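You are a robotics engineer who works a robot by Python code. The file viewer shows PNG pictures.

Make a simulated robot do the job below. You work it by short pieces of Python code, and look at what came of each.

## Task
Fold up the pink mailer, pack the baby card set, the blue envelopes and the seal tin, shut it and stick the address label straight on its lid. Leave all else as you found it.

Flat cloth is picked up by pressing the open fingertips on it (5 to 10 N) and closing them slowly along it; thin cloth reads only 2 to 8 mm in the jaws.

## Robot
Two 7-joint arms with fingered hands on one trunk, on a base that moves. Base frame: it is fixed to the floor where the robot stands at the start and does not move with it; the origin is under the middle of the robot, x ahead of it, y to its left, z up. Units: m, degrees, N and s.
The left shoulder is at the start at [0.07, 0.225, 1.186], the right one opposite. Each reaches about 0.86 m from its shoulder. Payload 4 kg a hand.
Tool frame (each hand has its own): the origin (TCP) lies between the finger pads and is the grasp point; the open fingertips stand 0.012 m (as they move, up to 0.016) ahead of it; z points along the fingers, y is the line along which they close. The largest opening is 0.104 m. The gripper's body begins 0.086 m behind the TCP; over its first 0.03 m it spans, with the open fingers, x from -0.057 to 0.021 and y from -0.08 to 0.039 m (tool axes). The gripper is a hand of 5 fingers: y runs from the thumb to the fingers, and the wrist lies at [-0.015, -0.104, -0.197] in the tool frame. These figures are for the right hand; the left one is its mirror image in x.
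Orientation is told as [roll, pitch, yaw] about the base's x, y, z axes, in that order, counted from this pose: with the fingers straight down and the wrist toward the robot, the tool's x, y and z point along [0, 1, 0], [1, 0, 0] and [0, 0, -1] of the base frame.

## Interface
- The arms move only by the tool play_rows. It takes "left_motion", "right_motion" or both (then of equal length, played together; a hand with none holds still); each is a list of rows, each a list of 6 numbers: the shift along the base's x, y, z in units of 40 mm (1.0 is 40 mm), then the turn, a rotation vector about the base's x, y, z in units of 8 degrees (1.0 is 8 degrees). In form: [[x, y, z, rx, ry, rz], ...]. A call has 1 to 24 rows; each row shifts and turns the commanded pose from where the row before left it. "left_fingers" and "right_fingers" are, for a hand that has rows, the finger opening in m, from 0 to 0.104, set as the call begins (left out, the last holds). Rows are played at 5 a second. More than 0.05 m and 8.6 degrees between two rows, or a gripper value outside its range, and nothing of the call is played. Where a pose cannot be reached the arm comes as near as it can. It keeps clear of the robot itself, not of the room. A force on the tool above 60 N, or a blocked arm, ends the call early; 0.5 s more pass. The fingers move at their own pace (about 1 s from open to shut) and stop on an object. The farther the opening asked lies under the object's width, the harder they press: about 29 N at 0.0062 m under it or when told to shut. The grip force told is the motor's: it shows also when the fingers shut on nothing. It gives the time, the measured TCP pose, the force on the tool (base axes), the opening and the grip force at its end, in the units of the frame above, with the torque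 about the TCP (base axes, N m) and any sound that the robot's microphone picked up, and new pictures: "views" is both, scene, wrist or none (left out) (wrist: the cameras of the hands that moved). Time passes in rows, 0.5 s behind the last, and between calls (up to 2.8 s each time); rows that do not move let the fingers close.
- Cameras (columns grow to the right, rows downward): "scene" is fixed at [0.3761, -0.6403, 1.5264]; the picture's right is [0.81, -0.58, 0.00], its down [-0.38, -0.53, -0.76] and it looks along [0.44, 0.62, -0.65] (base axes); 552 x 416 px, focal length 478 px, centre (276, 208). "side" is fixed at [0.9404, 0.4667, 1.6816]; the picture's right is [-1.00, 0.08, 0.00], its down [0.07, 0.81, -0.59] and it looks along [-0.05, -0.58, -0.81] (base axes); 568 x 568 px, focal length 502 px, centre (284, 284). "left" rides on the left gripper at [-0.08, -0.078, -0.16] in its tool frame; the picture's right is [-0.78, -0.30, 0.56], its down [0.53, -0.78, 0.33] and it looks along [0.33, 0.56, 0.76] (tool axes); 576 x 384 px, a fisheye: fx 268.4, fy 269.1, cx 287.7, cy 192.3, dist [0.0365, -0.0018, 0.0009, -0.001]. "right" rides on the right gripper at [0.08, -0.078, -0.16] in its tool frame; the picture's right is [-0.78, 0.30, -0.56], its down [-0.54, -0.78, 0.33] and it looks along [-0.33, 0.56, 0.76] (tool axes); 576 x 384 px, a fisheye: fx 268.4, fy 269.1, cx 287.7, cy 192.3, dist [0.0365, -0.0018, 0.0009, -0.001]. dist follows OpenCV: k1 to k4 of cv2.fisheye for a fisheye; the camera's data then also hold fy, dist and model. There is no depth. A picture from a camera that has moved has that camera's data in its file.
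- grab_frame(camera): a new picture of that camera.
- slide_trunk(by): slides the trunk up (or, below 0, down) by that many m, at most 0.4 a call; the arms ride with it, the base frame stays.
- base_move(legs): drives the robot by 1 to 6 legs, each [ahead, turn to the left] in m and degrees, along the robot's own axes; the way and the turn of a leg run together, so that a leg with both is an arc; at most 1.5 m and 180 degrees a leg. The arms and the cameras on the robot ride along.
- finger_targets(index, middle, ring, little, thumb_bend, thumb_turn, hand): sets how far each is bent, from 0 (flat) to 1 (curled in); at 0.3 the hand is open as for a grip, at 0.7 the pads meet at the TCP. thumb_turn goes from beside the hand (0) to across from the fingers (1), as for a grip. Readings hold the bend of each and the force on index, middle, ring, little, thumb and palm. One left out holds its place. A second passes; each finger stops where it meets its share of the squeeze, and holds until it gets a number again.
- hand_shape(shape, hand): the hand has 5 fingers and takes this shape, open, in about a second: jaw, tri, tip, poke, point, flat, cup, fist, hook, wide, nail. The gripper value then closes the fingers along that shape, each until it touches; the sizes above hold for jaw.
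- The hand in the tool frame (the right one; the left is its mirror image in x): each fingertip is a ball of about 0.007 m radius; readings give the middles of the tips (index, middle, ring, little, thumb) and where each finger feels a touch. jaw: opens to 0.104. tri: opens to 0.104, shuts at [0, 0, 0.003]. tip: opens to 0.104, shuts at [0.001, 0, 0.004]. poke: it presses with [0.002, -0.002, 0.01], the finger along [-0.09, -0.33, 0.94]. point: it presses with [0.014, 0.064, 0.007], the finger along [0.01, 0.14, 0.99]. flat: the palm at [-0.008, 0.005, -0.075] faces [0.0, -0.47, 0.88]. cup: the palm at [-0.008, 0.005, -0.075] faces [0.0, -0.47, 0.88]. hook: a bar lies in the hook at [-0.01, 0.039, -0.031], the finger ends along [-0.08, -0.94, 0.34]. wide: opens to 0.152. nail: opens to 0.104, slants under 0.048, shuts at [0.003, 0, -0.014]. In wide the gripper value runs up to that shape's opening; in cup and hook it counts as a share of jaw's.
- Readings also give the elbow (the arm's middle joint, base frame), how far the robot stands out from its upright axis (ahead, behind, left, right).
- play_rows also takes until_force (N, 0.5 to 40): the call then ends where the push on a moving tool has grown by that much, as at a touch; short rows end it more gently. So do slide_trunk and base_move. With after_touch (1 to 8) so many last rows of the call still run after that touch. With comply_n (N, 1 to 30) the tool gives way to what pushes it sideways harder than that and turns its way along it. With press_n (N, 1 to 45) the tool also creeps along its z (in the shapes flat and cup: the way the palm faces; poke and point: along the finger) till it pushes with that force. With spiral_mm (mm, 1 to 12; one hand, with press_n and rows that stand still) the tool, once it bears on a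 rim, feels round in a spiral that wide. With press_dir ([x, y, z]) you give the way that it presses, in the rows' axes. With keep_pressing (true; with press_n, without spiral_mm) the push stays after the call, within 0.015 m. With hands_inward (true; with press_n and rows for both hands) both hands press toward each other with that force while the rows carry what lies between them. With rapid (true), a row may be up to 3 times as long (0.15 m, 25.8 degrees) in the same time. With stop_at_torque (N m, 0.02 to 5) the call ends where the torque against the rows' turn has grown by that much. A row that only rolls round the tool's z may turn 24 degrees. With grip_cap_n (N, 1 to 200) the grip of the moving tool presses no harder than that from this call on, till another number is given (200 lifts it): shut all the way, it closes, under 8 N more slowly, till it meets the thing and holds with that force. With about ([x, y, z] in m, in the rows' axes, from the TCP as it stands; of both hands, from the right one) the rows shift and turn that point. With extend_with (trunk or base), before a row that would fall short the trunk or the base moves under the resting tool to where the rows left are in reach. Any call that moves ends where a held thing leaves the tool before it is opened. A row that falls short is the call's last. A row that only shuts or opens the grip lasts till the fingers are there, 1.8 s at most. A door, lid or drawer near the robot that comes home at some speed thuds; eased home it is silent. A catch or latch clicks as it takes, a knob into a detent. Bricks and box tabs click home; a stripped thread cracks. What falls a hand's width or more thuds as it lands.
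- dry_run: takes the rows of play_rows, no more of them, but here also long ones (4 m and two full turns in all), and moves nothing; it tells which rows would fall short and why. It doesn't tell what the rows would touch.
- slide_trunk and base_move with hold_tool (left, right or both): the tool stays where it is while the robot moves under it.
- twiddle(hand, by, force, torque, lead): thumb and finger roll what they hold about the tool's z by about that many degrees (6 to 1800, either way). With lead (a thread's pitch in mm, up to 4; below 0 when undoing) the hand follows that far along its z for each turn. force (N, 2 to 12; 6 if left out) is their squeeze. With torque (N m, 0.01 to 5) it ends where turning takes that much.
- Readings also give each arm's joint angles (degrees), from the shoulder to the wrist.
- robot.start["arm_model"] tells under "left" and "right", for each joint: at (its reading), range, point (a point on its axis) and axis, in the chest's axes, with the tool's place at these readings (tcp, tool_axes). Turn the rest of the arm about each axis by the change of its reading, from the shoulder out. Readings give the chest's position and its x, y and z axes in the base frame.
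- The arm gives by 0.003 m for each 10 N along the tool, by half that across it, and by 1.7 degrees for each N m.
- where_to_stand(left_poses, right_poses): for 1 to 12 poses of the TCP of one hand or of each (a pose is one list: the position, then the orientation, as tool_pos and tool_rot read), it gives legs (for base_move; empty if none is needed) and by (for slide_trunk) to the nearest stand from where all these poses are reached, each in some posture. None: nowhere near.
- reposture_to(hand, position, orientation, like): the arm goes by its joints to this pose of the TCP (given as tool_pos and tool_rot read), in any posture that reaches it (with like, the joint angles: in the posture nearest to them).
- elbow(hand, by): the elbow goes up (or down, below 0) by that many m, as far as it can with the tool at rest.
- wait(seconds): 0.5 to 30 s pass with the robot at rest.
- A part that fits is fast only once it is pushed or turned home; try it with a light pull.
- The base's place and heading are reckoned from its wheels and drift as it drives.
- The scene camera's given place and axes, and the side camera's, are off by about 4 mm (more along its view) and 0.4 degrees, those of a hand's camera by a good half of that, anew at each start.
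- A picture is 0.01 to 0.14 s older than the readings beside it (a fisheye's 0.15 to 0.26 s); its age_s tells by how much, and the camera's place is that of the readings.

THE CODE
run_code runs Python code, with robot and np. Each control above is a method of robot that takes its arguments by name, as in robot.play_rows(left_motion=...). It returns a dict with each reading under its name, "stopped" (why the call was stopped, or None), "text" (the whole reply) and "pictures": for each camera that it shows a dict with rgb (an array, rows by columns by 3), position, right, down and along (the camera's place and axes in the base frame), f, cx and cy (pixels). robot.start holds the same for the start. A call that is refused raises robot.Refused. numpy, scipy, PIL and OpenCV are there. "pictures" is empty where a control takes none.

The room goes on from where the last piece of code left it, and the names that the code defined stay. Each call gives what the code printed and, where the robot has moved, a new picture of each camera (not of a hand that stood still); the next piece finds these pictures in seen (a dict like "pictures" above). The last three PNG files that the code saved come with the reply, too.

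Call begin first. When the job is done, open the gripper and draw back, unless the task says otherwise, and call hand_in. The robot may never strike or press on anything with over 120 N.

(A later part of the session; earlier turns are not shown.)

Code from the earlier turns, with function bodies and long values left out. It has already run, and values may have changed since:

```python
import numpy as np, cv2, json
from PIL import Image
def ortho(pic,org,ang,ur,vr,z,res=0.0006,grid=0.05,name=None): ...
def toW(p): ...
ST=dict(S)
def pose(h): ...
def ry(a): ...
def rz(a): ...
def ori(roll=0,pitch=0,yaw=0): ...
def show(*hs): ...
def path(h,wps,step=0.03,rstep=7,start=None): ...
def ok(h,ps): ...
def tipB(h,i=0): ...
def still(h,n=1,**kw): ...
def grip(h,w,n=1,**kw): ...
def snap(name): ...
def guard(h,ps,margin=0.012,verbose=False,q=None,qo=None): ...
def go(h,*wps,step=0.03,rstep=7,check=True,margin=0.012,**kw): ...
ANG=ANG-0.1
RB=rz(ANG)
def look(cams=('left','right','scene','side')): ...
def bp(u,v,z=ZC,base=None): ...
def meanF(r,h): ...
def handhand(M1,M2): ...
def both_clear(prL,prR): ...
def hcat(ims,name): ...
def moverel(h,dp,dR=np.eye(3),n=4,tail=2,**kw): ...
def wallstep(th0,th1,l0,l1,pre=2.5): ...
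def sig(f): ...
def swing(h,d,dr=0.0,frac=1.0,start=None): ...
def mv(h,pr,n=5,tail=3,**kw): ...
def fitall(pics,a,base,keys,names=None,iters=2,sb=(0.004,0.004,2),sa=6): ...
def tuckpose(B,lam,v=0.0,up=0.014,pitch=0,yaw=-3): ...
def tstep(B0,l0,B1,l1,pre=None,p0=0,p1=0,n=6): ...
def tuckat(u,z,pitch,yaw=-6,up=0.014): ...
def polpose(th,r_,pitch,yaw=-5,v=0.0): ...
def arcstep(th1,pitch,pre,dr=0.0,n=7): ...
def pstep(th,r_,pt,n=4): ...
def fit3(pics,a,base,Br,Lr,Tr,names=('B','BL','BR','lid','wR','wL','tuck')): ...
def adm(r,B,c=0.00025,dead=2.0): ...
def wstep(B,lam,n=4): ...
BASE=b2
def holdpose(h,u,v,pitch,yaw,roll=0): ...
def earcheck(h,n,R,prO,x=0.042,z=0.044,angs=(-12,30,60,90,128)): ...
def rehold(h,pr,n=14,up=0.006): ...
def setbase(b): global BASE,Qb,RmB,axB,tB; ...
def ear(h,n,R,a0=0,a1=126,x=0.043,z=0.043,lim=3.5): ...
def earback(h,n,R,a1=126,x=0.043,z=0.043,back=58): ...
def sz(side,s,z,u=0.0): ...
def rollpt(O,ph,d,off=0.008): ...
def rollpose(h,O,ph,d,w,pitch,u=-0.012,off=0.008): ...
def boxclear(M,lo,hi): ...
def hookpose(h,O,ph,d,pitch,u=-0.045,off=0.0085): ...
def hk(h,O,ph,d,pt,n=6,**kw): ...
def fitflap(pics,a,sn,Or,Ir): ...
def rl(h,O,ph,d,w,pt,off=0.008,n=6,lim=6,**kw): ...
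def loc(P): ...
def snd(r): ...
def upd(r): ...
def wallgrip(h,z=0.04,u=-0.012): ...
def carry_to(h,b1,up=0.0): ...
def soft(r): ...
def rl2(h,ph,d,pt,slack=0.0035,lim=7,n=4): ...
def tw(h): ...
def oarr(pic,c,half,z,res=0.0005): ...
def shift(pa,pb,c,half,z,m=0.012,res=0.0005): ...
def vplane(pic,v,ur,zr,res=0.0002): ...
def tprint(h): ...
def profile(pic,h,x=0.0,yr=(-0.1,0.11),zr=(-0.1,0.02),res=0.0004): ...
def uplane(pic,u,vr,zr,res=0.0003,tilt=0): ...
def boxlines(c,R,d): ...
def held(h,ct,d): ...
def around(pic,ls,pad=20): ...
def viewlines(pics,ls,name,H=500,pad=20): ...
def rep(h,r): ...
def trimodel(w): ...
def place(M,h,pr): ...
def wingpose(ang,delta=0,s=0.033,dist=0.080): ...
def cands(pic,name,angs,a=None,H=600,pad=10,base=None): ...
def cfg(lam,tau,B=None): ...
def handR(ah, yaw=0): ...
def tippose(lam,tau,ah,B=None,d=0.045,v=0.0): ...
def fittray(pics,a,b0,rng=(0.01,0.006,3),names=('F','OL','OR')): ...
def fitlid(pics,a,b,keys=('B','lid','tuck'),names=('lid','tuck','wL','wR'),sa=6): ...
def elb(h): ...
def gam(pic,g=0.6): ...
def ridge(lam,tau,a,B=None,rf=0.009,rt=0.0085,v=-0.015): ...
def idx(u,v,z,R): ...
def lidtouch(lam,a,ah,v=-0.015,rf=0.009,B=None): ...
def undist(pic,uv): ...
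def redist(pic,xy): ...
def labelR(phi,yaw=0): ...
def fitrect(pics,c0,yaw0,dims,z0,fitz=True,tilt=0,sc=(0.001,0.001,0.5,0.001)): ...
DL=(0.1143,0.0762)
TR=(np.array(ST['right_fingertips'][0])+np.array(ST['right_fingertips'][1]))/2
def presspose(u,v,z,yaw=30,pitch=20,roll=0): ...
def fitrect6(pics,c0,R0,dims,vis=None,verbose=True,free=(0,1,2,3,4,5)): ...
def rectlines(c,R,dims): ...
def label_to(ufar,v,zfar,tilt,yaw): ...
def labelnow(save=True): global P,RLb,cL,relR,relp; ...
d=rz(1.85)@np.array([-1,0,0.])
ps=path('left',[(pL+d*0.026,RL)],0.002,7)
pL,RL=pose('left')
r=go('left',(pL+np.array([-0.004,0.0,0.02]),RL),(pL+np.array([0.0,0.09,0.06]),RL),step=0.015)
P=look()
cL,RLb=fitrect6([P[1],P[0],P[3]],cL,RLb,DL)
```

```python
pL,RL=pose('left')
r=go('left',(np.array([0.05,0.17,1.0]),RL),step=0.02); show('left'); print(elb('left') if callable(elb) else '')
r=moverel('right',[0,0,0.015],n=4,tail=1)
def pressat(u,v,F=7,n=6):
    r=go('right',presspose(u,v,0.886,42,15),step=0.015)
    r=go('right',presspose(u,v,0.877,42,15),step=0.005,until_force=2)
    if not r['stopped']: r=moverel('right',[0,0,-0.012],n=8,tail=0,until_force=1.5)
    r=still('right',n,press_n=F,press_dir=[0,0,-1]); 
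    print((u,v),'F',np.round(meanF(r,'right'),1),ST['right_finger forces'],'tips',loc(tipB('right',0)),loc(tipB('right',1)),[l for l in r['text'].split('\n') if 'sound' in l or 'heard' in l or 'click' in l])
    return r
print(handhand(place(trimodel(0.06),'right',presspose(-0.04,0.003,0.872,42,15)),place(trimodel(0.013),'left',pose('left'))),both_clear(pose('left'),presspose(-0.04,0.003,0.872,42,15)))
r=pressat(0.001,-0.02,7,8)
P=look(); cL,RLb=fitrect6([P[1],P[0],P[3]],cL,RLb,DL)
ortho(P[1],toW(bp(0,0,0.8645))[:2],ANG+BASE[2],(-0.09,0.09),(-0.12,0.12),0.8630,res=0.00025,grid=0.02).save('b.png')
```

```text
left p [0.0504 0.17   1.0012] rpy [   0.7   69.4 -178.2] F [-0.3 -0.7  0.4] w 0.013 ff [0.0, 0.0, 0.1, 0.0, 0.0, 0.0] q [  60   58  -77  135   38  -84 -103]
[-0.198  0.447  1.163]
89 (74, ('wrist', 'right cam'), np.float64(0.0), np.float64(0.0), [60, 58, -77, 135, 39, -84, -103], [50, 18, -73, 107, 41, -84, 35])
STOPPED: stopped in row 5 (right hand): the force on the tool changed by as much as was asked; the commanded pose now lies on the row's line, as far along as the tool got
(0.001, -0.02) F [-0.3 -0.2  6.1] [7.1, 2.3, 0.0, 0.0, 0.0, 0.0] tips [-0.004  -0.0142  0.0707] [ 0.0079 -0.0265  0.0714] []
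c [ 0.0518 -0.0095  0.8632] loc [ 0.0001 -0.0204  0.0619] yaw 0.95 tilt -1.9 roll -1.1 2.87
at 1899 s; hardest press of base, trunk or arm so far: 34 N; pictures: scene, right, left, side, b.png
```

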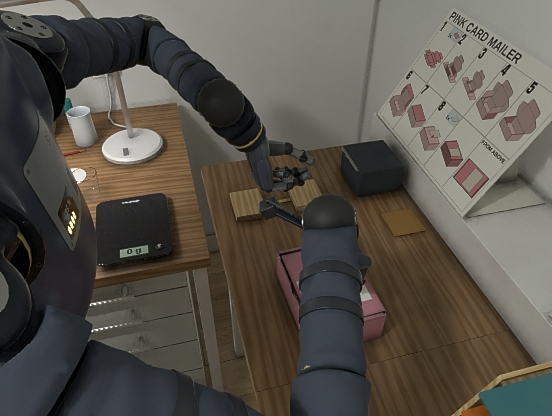

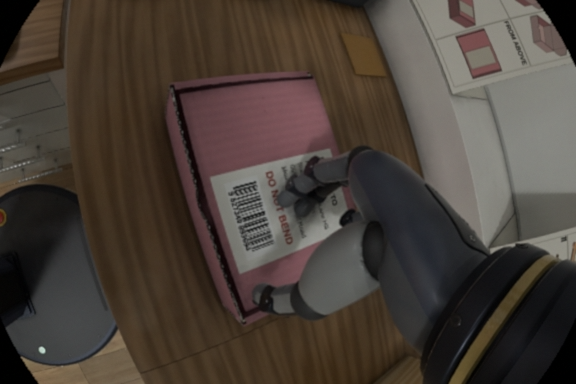

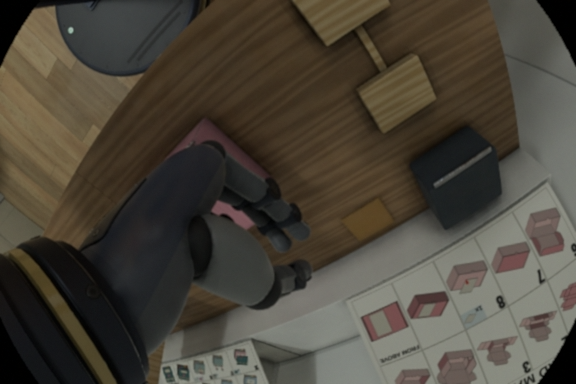

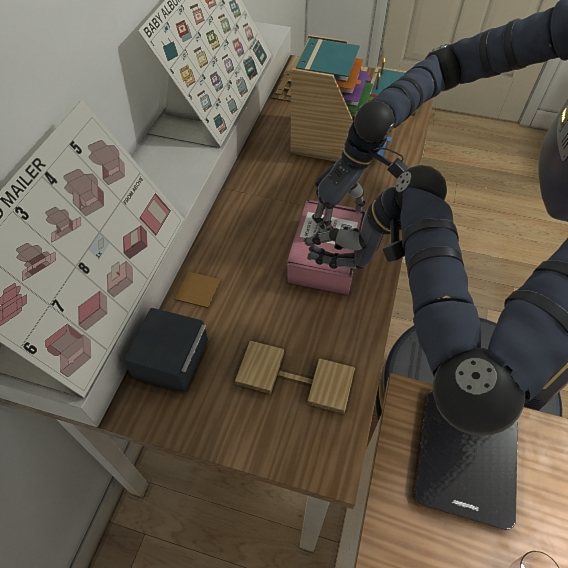

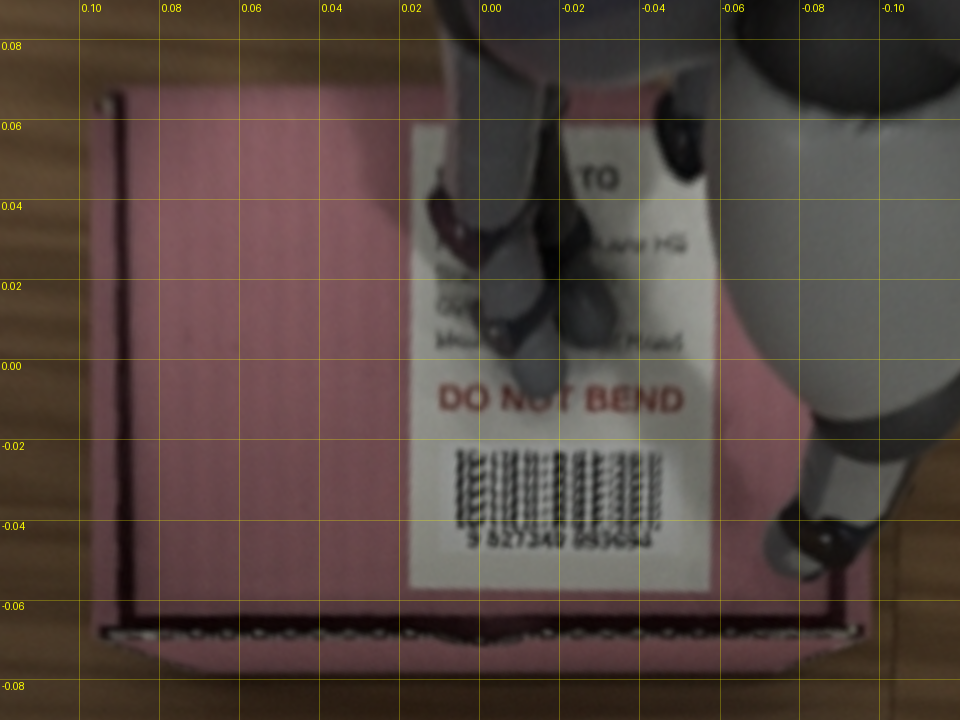

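```python
def up(): moverel('right',[0,0,0.013],n=3,tail=1)
for u,v in ((0.043,0.003),(0.043,-0.043),(0.001,-0.043),(0.001,0.003),(-0.041,0.003),(-0.041,-0.043),(-0.041,-0.02)):
    up(); r=pressat(u,v,7,7)
up(); r=go('right',presspose(0.07,-0.06,0.95,40,12),step=0.02)
P=look(); cL,RLb=fitrect6([P[1],P[0],P[3],P[2]],cL,RLb,DL)
ortho(P[1],toW(bp(0,0,0.8645))[:2],ANG+BASE[2],(-0.09,0.09),(-0.12,0.12),0.8640,res=0.00025,grid=0.02).save('b.png'); show()
```

```text
STOPPED: stopped in row 6 (right hand): the force on the tool changed by as much as was asked; the commanded pose now lies on the row's line, as far along as the tool got
(0.043, 0.003) F [-0.2  0.4  5.8] [2.7, 4.4, 0.0, 0.0, 0.1, 0.1] tips [0.0375 0.0104 0.0719] [ 0.0498 -0.0028  0.073 ] []
STOPPED: stopped in row 5 (right hand): the force on the tool changed by as much as was asked; the commanded pose now lies on the row's line, as far along as the tool got
(0.043, -0.043) F [-0.3 -0.   5.8] [5.5, 1.7, 0.0, 0.0, 0.1, 0.1] tips [ 0.0372 -0.0386  0.072 ] [ 0.0487 -0.0493  0.073 ] []
STOPPED: stopped in row 4 (right hand): the force on the tool changed by as much as was asked; the commanded pose now lies on the row's line, as far along as the tool got
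(0.001, -0.043) F [ 0.2 -0.1  5.8] [8.3, 0.2, 0.1, 0.0, 0.1, 0.0] tips [-0.0051 -0.0378  0.072 ] [ 0.0072 -0.0489  0.0711] []
STOPPED: stopped in row 6 (right hand): the force on the tool changed by as much as was asked; the commanded pose now lies on the row's line, as far along as the tool got
(0.001, 0.003) F [-0.1  0.2  6.4] [6.2, 1.5, 0.1, 0.0, 0.0, 0.0] tips [-0.0059  0.0099  0.0715] [ 0.0067 -0.0032  0.0708] []
STOPPED: stopped in row 7 (right hand): the force on the tool changed by as much as was asked; the commanded pose now lies on the row's line, as far along as the tool got
(-0.041, 0.003) F [-0.5 -0.3  6.1] [4.7, 2.2, 0.1, 0.0, 0.0, 0.1] tips [-0.0485  0.0084  0.0706] [-0.035  -0.0042  0.0696] []
STOPPED: stopped in row 7 (right hand): the force on the tool changed by as much as was asked; the commanded pose now lies on the row's line, as far along as the tool got
(-0.041, -0.043) F [ 1.4 -0.2  6.2] [2.5, 3.9, 0.1, 0.0, 0.1, 0.0] tips [-0.0471 -0.0362  0.0691] [-0.0343 -0.0488  0.069 ] []
STOPPED: stopped in row 6 (right hand): the force on the tool changed by as much as was asked; the commanded pose now lies on the row's line, as far along as the tool got
(-0.041, -0.02) F [ 0.3 -0.4  5.9] [3.1, 3.5, 0.0, 0.0, 0.1, 0.1] tips [-0.0467 -0.0128  0.0685] [-0.0348 -0.0245  0.0685] []
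c [ 0.0507 -0.01    0.8631] loc [-0.0009 -0.0209  0.0618] yaw 0.76 tilt -3.1 roll -0.7 4.2
left p [0.0499 0.1686 1.0007] rpy [   0.6   69.5 -178.4] F [ 0.3 -0.4 -0.8] w 0.013 ff [0.0, 0.1, 0.0, 0.0, 0.1, 0.1] q [  60   58  -77  135   38  -84 -103]
right p [ 0.0951 -0.0715  0.9625] rpy [-0.1 11.9 41.7] F [-0.4 -0.1  0.1] w 0.0617 ff [0.1, 0.1, 0.0, 0.0, 0.0, 0.1] q [ 56  22 -60  97  51 -84  20]
at 1947 s; hardest press of base, trunk or arm so far: 34 N; pictures: scene, right, side, b.png
```

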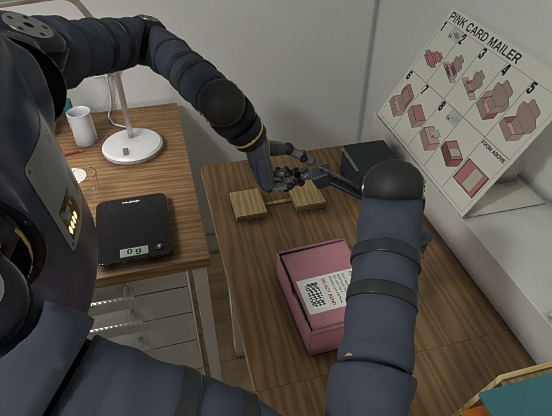

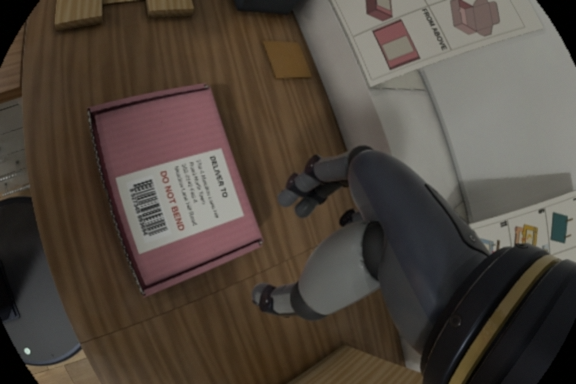

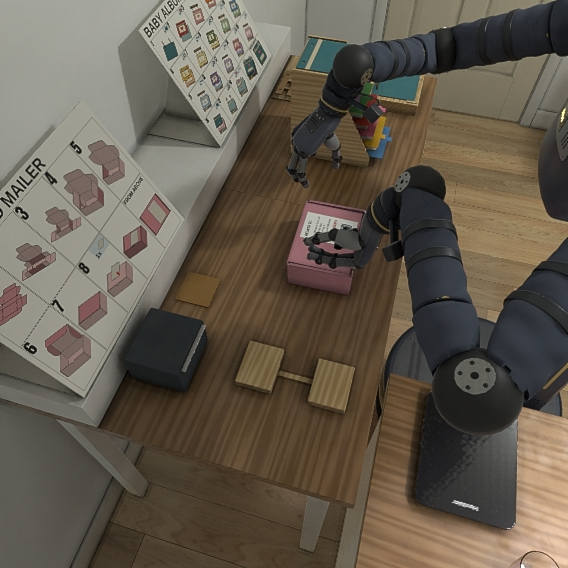

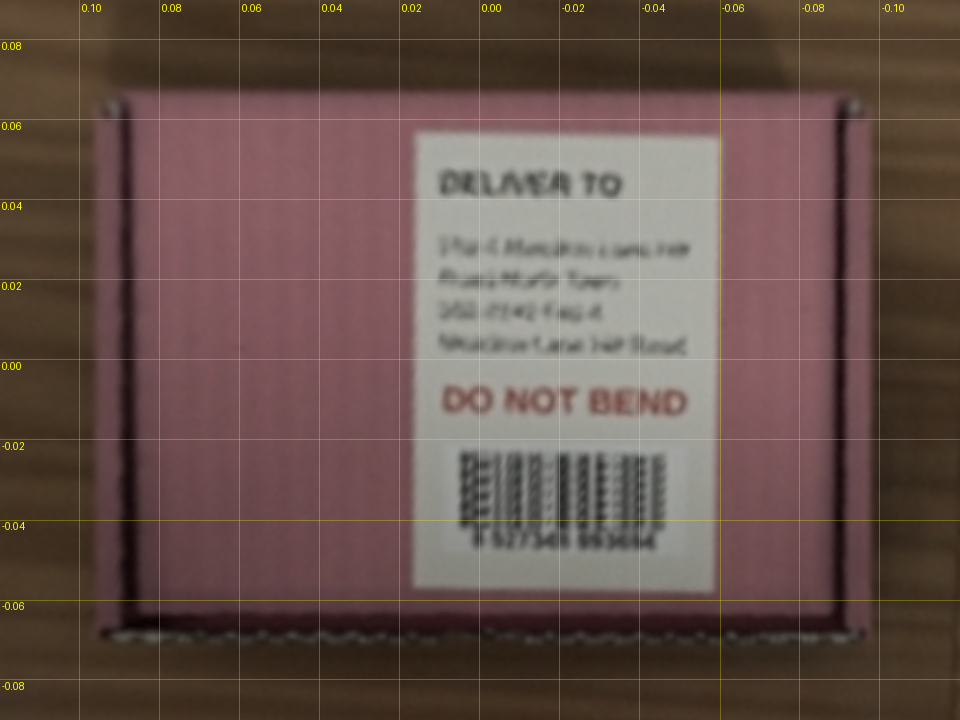

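```python
def relmeasure(pic,name=None,z=0.8635):
    # label edges versus lid/box edges in one ortho picture
    res=0.00025
    im=np.array(ortho(pic,toW(bp(0,0,z))[:2],ANG+BASE[2],(-0.09,0.09),(-0.12,0.12),z,res=res,grid=0)).astype(float)
    if name: Image.fromarray(im.astype(np.uint8)).save(name)
    g=cv2.GaussianBlur(im[...,1],(0,0),1.5); rr=cv2.GaussianBlur(im[...,0],(0,0),1.5)
    X=lambda v:int((0.12-v)/res); Y=lambda u:int((0.09-u)/res)
    def vedge(I,v0,us,sign,w=0.005):
        o=[]
        for u in us:
            row=I[Y(u)-8:Y(u)+8].mean(0); a,b=X(v0+w),X(v0-w); s=(np.gradient(row)*sign)[a:b] if sign else -row[a:b]
            i=np.argmax(s); s2=np.clip(s-(s.max()-0.4*(s.max()-s.min())),0,None); o.append(0.12-(a+(s2*np.arange(len(s))).sum()/s2.sum())*res)
        k=np.polyfit(us,o,1); return round(k[1]*1000,2),round(np.degrees(k[0]),2)
    def hedge(I,u0,vs,sign,w=0.005):
        o=[]
        for v in vs:
            col=I[:,X(v)-8:X(v)+8].mean(1); a,b=Y(u0+w),Y(u0-w); s=(np.gradient(col)*sign)[a:b]
            s2=np.clip(s-(s.max()-0.4*(s.max()-s.min())),0,None); o.append(0.09-(a+(s2*np.arange(len(s))).sum()/s2.sum())*res)
        k=np.polyfit(vs,o,1); return round(np.polyval(k,-0.02)*1000,2),round(-np.degrees(k[0]),2)
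    us=np.linspace(-0.05,0.05,11); vs=np.linspace(-0.052,0.01,8)
    o=dict(labL=vedge(g,0.017,us,1),labR=vedge(g,-0.059,us,-1),gapL=vedge(rr,0.088,us,0),gapR=vedge(rr,-0.090,us,0),labB=hedge(g,0.0565,vs,1),labF=hedge(g,-0.057,vs,-1,0.004),lidB=hedge(rr,0.067,np.linspace(-0.08,0.08,12),1))
    print(o); return o
m0=relmeasure(P[1]); PV=pose('right')
Rt=rz(BASE[2]+65)@ori(0,0,0); yv=Rt[:,1]
pt=bp(0.0,-0.02,0.890)+yv*0.0382
print(loc(pt+yv*0.0377), handhand(place(trimodel(0.06),'right',(pt,Rt)),place(trimodel(0.013),'left',pose('left'))),both_clear(pose('left'),(pt,Rt)))
r=go('right',(pt+[0,0,0.02],Rt),(pt,Rt),step=0.015); tprint('right')
```

```text
{'labL': (np.float64(16.64), np.float64(-0.35)), 'labR': (np.float64(-59.29), np.float64(-0.84)), 'gapL': (np.float64(88.42), np.float64(0.5)), 'gapR': (np.float64(-89.95), np.float64(-0.24)), 'labB': (np.float64(56.77), np.float64(-0.82)), 'labF': (np.float64(-57.39), np.float64(-0.85)), 'lidB': (np.float64(67.16), np.float64(-0.12))}
[0.0321 0.0488 0.0887] 86 (77, ('fore', 'rack1'), np.float64(0.0), np.float64(0.0), [60, 58, -77, 135, 38, -84, -103], [49, 16, -65, 91, 53, -62, -4])
ff [0.0, 0.0, 0.0, 0.0, 0.0, 0.1] w 0.0617 tips [[0.0737, 0.0667, 0.8856], [0.0904, 0.0598, 0.8856], [0.0883, 0.0131, 0.9442], [0.0529, -0.0063, 0.8865]]
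touch [[0.0776, 0.0667, 0.8772], [0.0932, 0.0572, 0.8783], None, None]
at 1950 s; hardest press of base, trunk or arm so far: 34 N; pictures: scene, right, side
```

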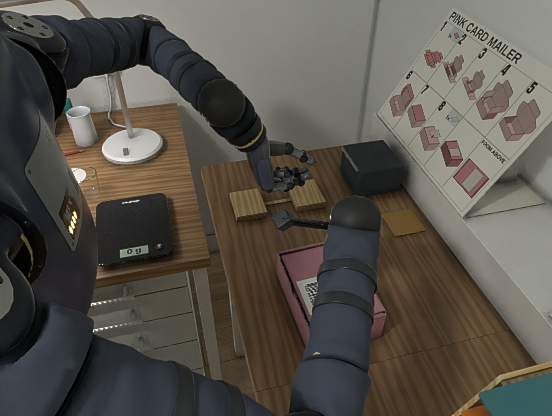

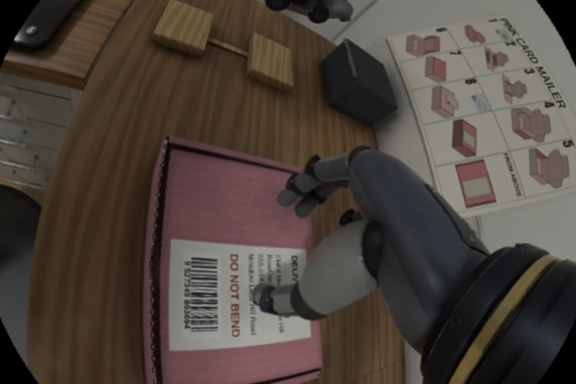

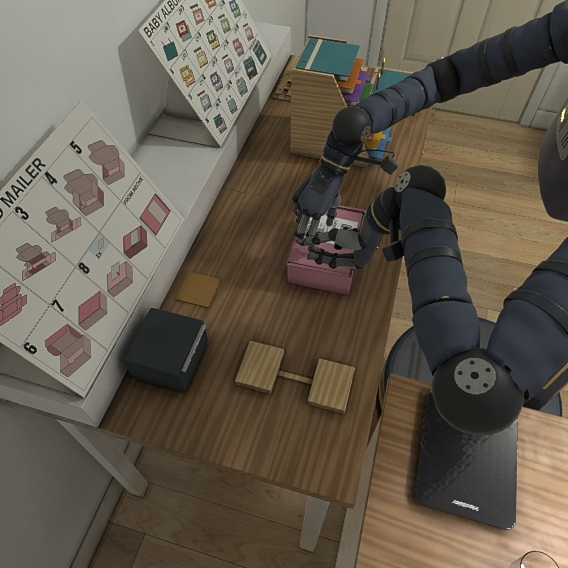

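```python
Rt=rz(BASE[2]+65)@ori(0,-2,0)
r=go('right',(pt+[0,0,-0.008],Rt),step=0.005)
r=moverel('right',[0,0,-0.012],n=8,tail=0,until_force=1.5)
r=still('right',8,press_n=7,press_dir=[0,0,-1]); rep('right',r); tprint('right')
Pa=snap('right')
r=still('right',8,press_n=7,press_dir=[0,0,-1],right_fingers=0.055,grip_cap_n=15); rep('right',r); tprint('right'); print(ST['right_grip_force'])
Pb=snap('right')
hcat([ortho(p,toW(bp(0,0,0.8645))[:2],ANG+BASE[2],(-0.09,0.09),(-0.11,0.11),0.8635,res=0.0003,grid=0.02) for p in (Pa,Pb)],'a.png')
```

```text
STOPPED: stopped in row 5 (right hand): the force on the tool changed by as much as was asked; the commanded pose now lies on the row's line, as far along as the tool got
[0.0688 0.0249 0.8775] F [0.1 0.3 6.5] M [-0.3   0.13 -0.03] [0.0, 0.1, 0.0, 0.1, 7.2, 0.0]
ff [0.0, 0.1, 0.0, 0.1, 7.2, 0.0] w 0.0609 tips [[0.0756, 0.0626, 0.8745], [0.0922, 0.0555, 0.8744], [0.0891, 0.0076, 0.932], [0.0539, -0.0102, 0.8736]]
touch [None, None, None, [0.0488, -0.0122, 0.8646]]
[0.0674 0.0222 0.8773] F [-0.1  0.4  6.4] M [-0.19  0.1   0.01] [0.0, 1.5, 0.0, 0.1, 5.9, 0.0]
ff [0.0, 1.5, 0.0, 0.1, 5.9, 0.0] w 0.0591 tips [[0.0729, 0.0583, 0.874], [0.0899, 0.0507, 0.8739], [0.0876, 0.004, 0.9327], [0.0505, -0.0144, 0.8738]]
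touch [None, [0.0941, 0.0495, 0.8664], None, [0.0478, -0.0173, 0.865]]
0.1
at 1956 s; hardest press of base, trunk or arm so far: 34 N; pictures: scene, right, side, a.png
```

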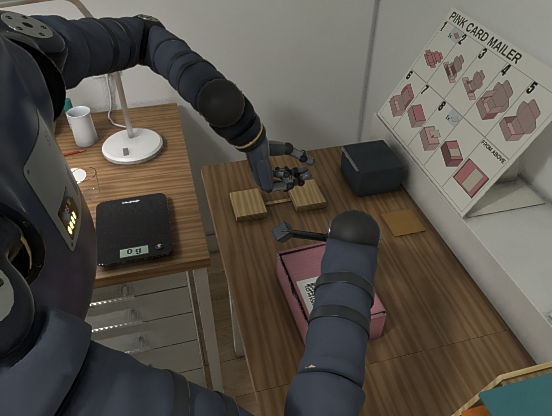

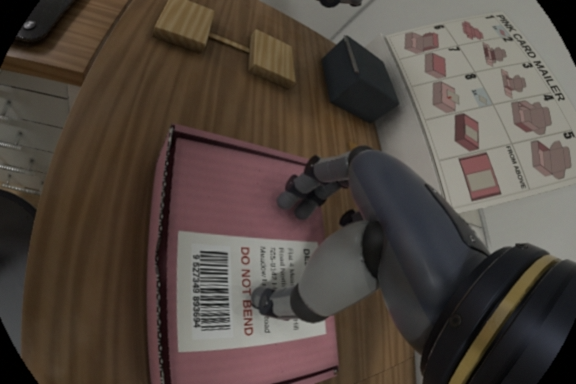

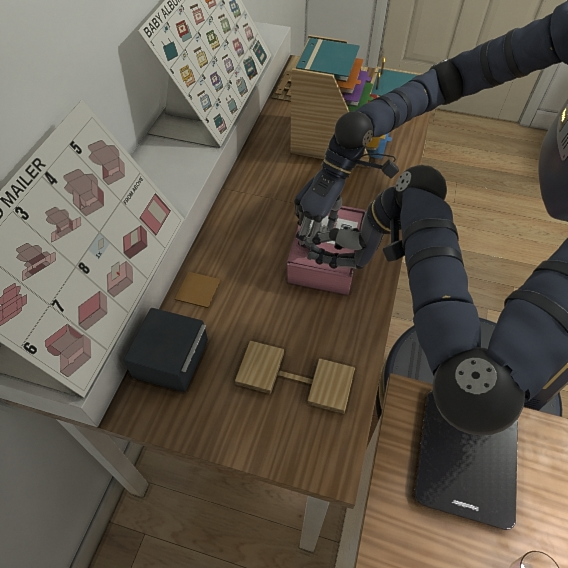

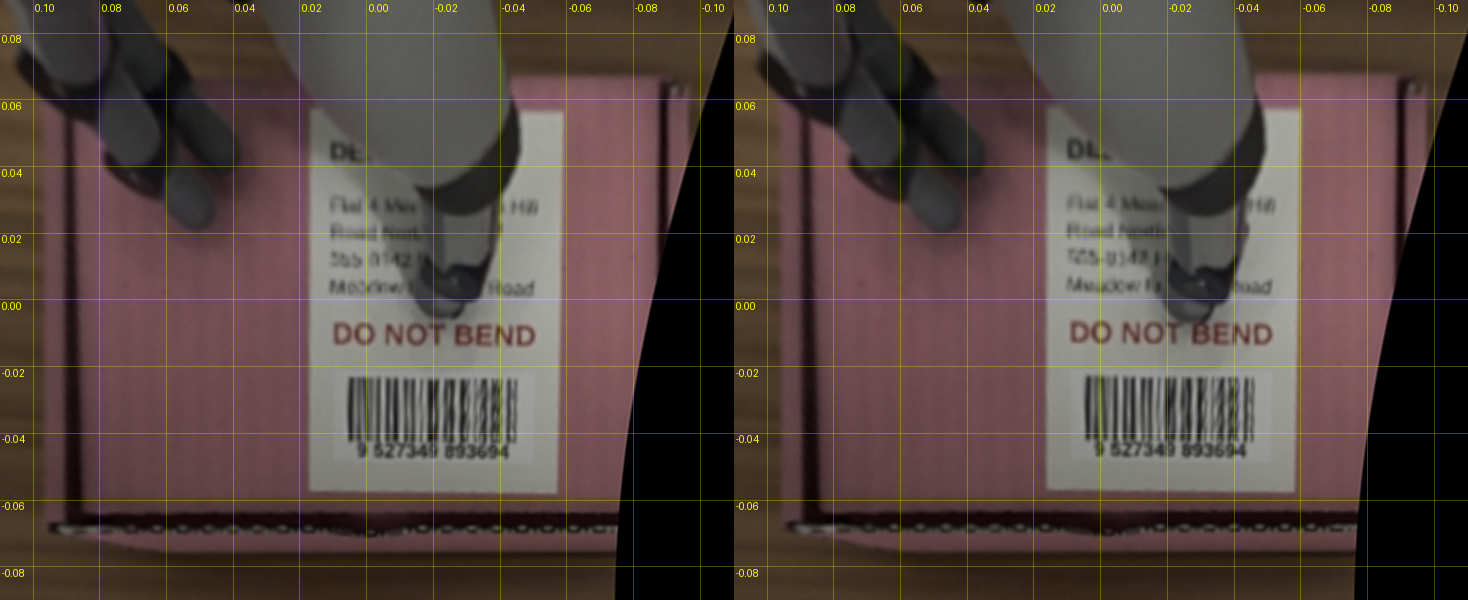

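```python
dR=rz(BASE[2]+65)@ry(1.0)@rz(-BASE[2]-65)
r=moverel('right',[0,0,0],dR,n=3,tail=5,press_n=7,press_dir=[0,0,-1]); rep('right',r); tprint('right')
Pa=snap('right')
r=still('right',10,press_n=7,press_dir=[0,0,-1],right_fingers=0.044); rep('right',r); tprint('right'); print(ST['right_grip_force'])
Pb=snap('right')
hcat([ortho(p,toW(bp(0,0,0.8645))[:2],ANG+BASE[2],(-0.09,0.09),(-0.11,0.11),0.8635,res=0.0003,grid=0.02) for p in (Pa,Pb)],'a.png')
```

```text
[0.0662 0.0245 0.8761] F [0.3 0.7 6.6] M [-0.17  0.08 -0.03] [0.0, 0.2, 0.0, 0.0, 6.0, 0.0]
ff [0.0, 0.2, 0.0, 0.0, 6.0, 0.0] w 0.0548 tips [[0.0718, 0.0606, 0.8725], [0.0888, 0.0529, 0.8724], [0.0865, 0.0068, 0.9317], [0.0523, -0.0068, 0.8733]]
touch [None, None, None, [0.0469, -0.0093, 0.863]]
[0.0666 0.0248 0.8772] F [0.3 1.3 6.8] M [-0.18  0.13 -0.01] [0.1, 0.3, 0.0, 0.1, 6.0, 0.0]
ff [0.1, 0.3, 0.0, 0.1, 6.0, 0.0] w 0.0447 tips [[0.0695, 0.0543, 0.8736], [0.0859, 0.048, 0.8733], [0.087, 0.0075, 0.9325], [0.0544, -0.004, 0.8734]]
touch [None, None, None, [0.0489, -0.0068, 0.8642]]
0.1
at 1961 s; hardest press of base, trunk or arm so far: 34 N; pictures: scene, right, side, a.png
```

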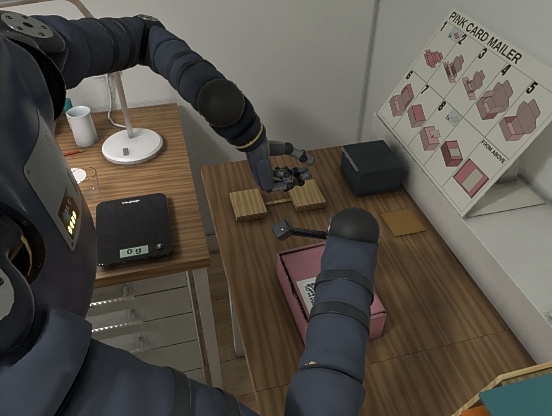

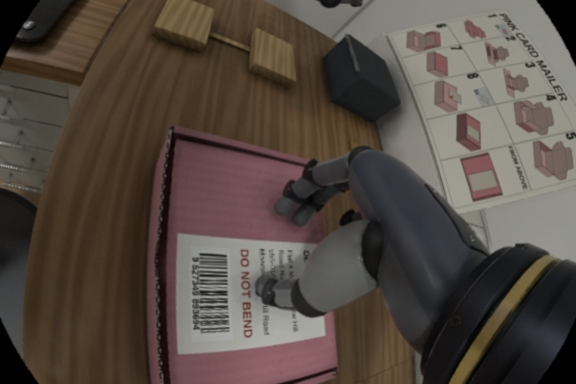

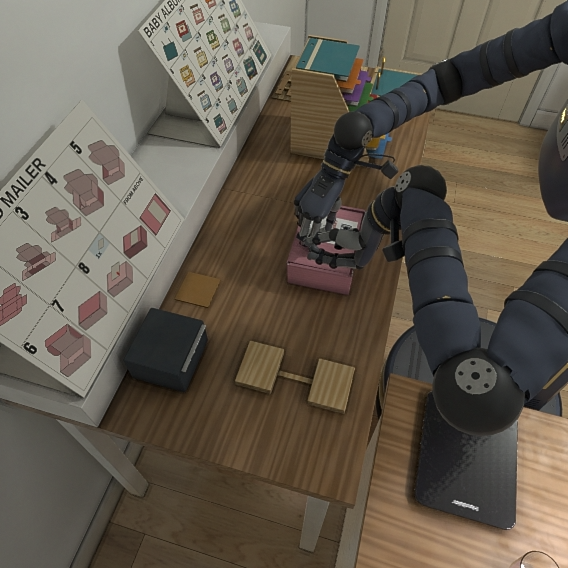

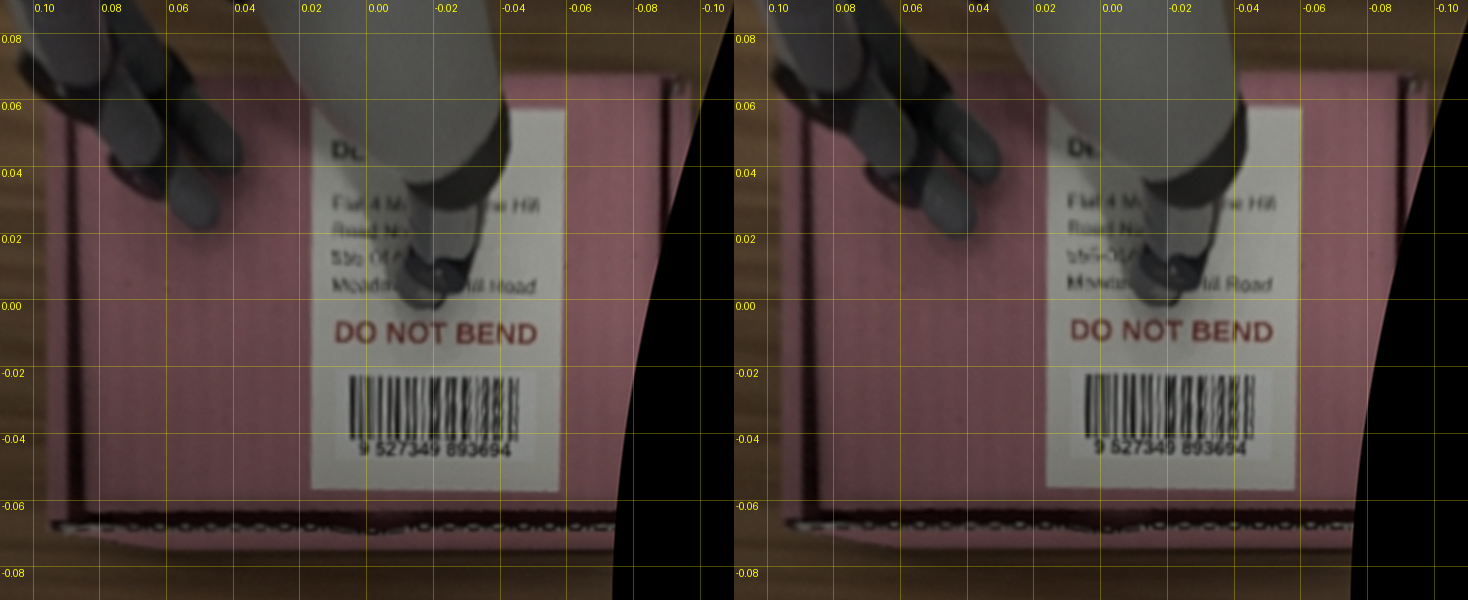

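```python
r=moverel('right',[0,0,0.02],n=4,tail=1); r=grip('right',0.06,3)
r=pressat(-0.02,-0.02,6,5)
Pa=snap('right')
dd=rz(BASE[2])@np.array([1,0,0.])
for k in range(3):
    r=moverel('right',dd*0.005,n=3,tail=0,press_n=6,press_dir=[0,0,-1]); print(loc(tipB('right',0)),np.round(np.array(ST['right_wrist_force'])@RB,1),ST['right_finger forces'])
r=still('right',3); rep('right',r)
Pb=snap('right')
hcat([ortho(p,toW(bp(0,0,0.8645))[:2],ANG+BASE[2],(-0.09,0.09),(-0.11,0.11),0.8635,res=0.0003,grid=0.02) for p in (Pa,Pb)],'a.png')
```

```text
STOPPED: stopped in row 4 (right hand): the force on the tool changed by as much as was asked; the commanded pose now lies on the row's line, as far along as the tool got
(-0.02, -0.02) F [-0.3 -0.5  5.4] [2.8, 3.7, 0.0, 0.0, 0.0, 0.0] tips [-0.0265 -0.0158  0.0695] [-0.0145 -0.0293  0.0706] []
[-0.0216 -0.0145  0.0698] [-3.1 -0.2  5.9] [4.0, 2.7, 0.1, 0.0, 0.0, 0.0]
[-0.016  -0.0135  0.0716] [-1.2 -0.2  6.5] [2.2, 3.7, 0.0, 0.0, 0.1, 0.0]
[-0.0124 -0.0131  0.0699] [-2.1  1.4  5.7] [3.1, 2.7, 0.0, 0.0, 0.0, 0.0]
[ 0.0205 -0.0337  0.8849] F [-2.2  0.5  5.8] M [ 0.15 -0.13  0.04] [2.4, 3.8, 0.0, 0.0, 0.0, 0.0]
at 1973 s; hardest press of base, trunk or arm so far: 34 N; pictures: scene, right, side, a.png
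```

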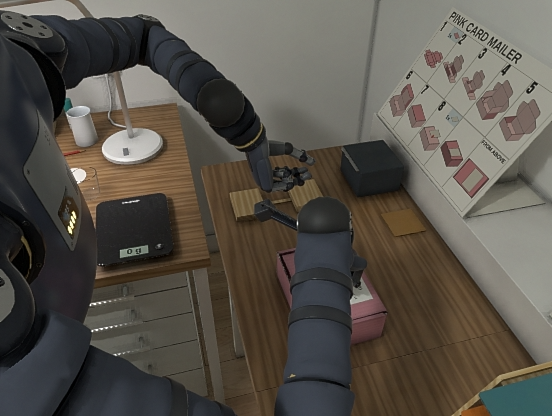

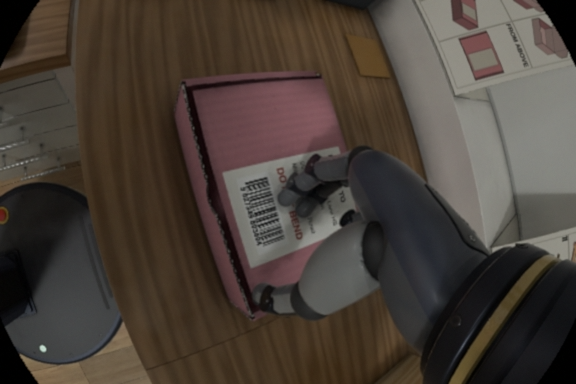

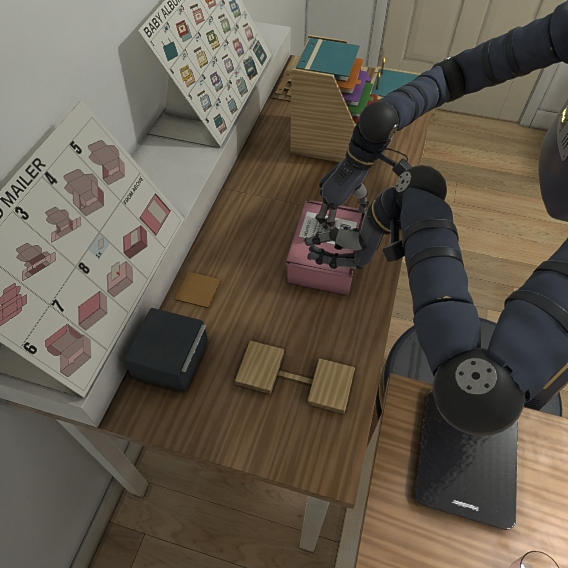

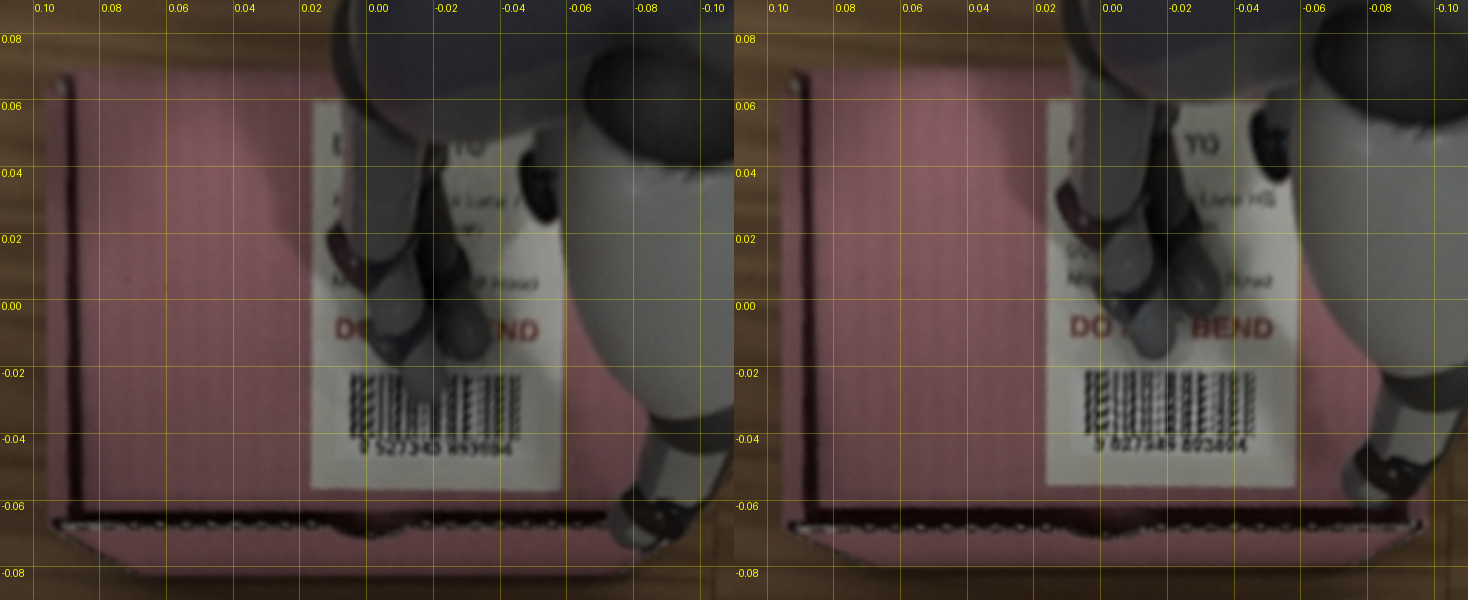

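```python
def rub(u,v,F=8):
    p,R=pose('right'); t_=p+R@TR; g=bp(u,v,t_[2])-t_; g[2]=0
    n=int(np.ceil(np.linalg.norm(g)/0.005))
    r=moverel('right',g,n=n,tail=2,press_n=F,press_dir=[0,0,-1])
    print(loc(tipB('right',0)),loc(tipB('right',1)),np.round(np.array(ST['right_wrist_force'])@RB,1),[l for l in r['text'].split('\n') if 'sound' in l or 'heard' in l]); return r
rub(0.046,-0.02); rub(0.046,0.006); rub(-0.044,0.006,7)
Pa=snap('right')
rub(-0.044,-0.046,7); rub(0.046,-0.046); rub(0.046,-0.025); rub(-0.044,-0.02,7)
Pb=snap('right')
hcat([ortho(p,toW(bp(0,0,0.8645))[:2],ANG+BASE[2],(-0.09,0.09),(-0.11,0.11),0.8635,res=0.0003,grid=0.02) for p in (Pa,Pb)],'a.png')
up(); r=go('right',PV,step=0.02); P=look(); m1=relmeasure(P[1],'b.png')
```

```text
[ 0.0398 -0.0134  0.0717] [ 0.0506 -0.0269  0.0719] [-3.   0.7  8.5] []
[0.0408 0.0117 0.0724] [ 0.0538 -0.0011  0.072 ] [-0.1 -3.2  8.9] []
[-0.0485  0.0134  0.0682] [-0.0356 -0.0004  0.0674] [2.1 0.1 7.9] []
[-0.0537 -0.0378  0.0696] [-0.0407 -0.0515  0.0687] [-1.5  2.   7.4] []
[ 0.0372 -0.0424  0.0717] [ 0.0493 -0.0536  0.0706] [-3.3 -0.3  8.2] []
[ 0.042  -0.0221  0.0725] [ 0.0533 -0.0345  0.0734] [-0.8 -3.8  8.8] []
[-0.0478 -0.0132  0.0689] [-0.0357 -0.0262  0.07  ] [2.1 1.3 7.8] []
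{'labL': (np.float64(15.87), np.float64(0.0)), 'labR': (np.float64(-59.89), np.float64(-0.53)), 'gapL': (np.float64(87.34), np.float64(0.93)), 'gapR': (np.float64(-90.52), np.float64(0.06)), 'labB': (np.float64(56.39), np.float64(-0.5)), 'labF': (np.float64(-57.52), np.float64(-0.53)), 'lidB': (np.float64(66.77), np.float64(0.23))}
at 1999 s; hardest press of base, trunk or arm so far: 34 N; pictures: scene, right, side, a.png, b.png
```

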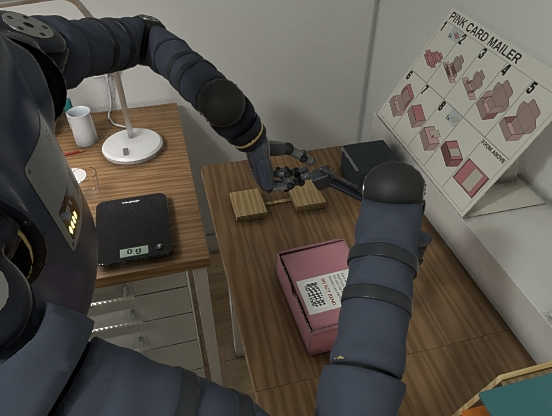

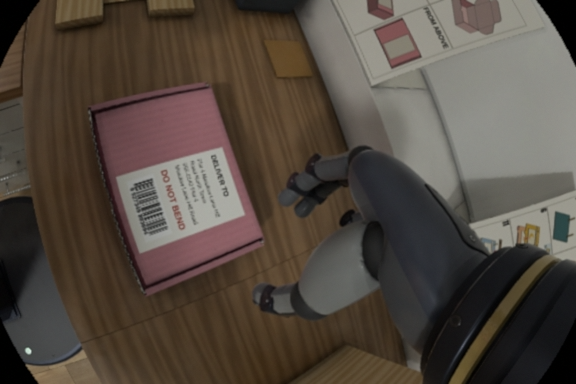

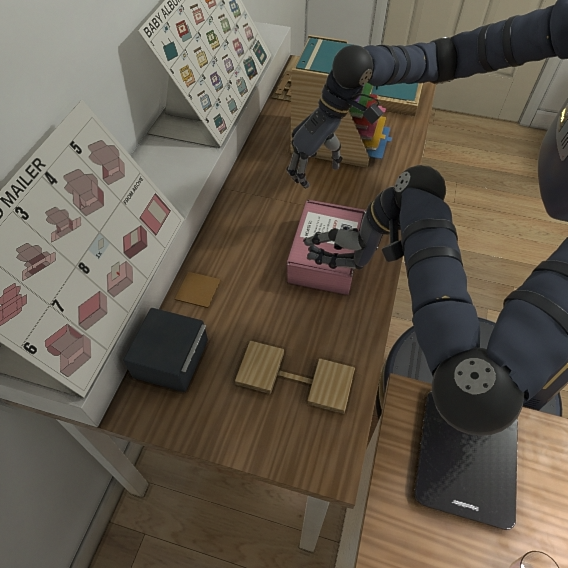

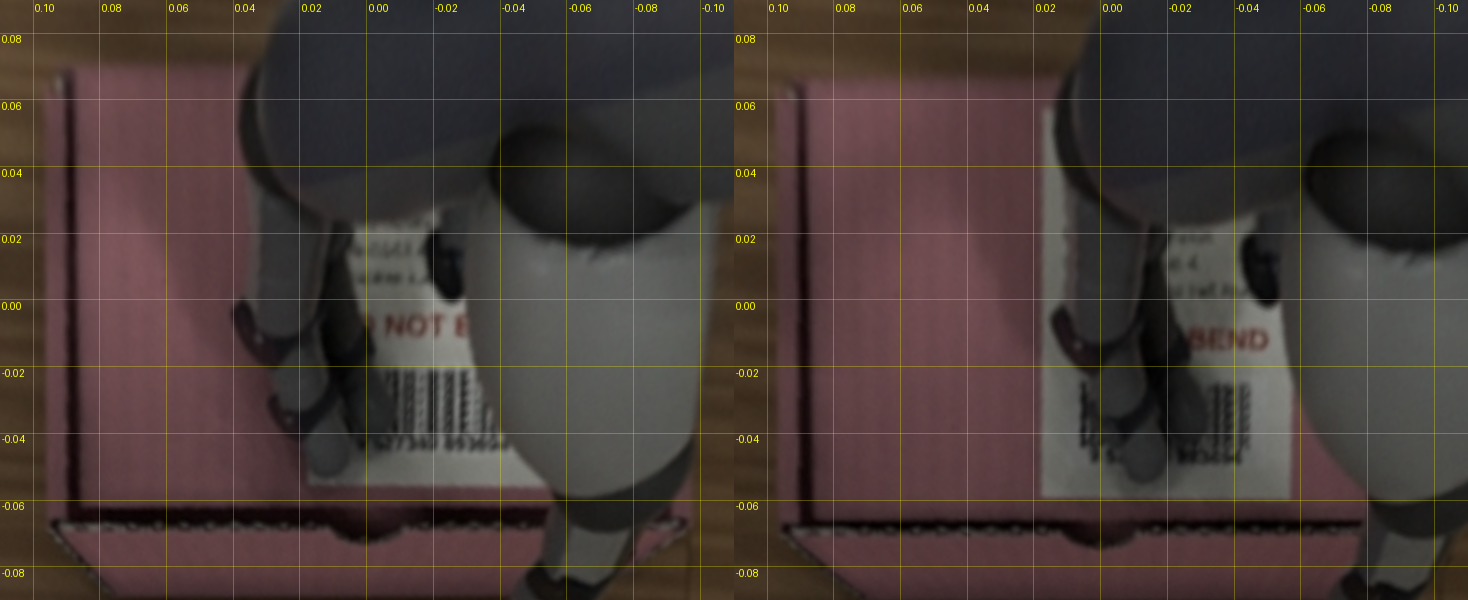

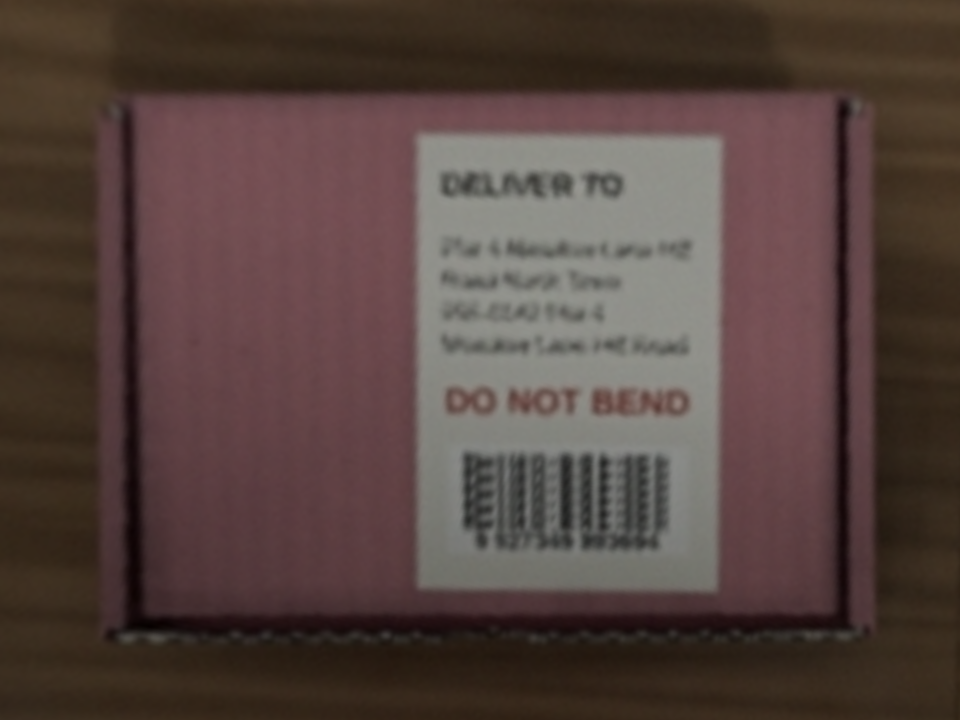

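```python
pR,RR_=pose('right')
r=go('right',(np.array([0.09,-0.13,1.08]),RR_),step=0.02); r=grip('right',0.1,4,grip_cap_n=200)
pL,RL=pose('left')
tgt=(np.array([0.09,0.20,1.04]),RL)
ps=path('left',[tgt],0.02,7); print(guard('left',ps,0.03,verbose=True),ok('left',ps))
r=grip('left',0.1,5,grip_cap_n=200)
P=look(); show()
st=robot.start['pictures']
hcat([Image.fromarray(st['scene']['rgb']).resize((828,624)),Image.fromarray(P[2]['rgb']).resize((828,624))],'a.png')
hcat([Image.fromarray(st['side']['rgb']).resize((852,852)),Image.fromarray(P[3]['rgb']).resize((852,852))],'b.png')
```

```text
clearance 0.134 ('upper', 'lampneck', 4) of 5 err 0.0000 q [  66   61  -72  130   49  -81 -112] elb [-0.2   0.46  1.19]
True True
left p [0.0511 0.1701 1.    ] rpy [   0.6   69.5 -178.4] F [ 0.2 -1.   0.5] w 0.0971 ff [0.0, 0.1, 0.0, 0.0, 0.0, 0.0] q [  60   58  -77  135   38  -84 -103]
right p [ 0.0912 -0.1302  1.0797] rpy [ 0.1 12.  41.6] F [ 0.3  0.1 -0.4] w 0.0977 ff [0.1, 0.0, 0.0, 0.0, 0.0, 0.1] q [  62   26  -46  104   61 -100   17]
at 2005 s; hardest press of base, trunk or arm so far: 34 N; pictures: scene, right, left, side, a.png, b.png
```

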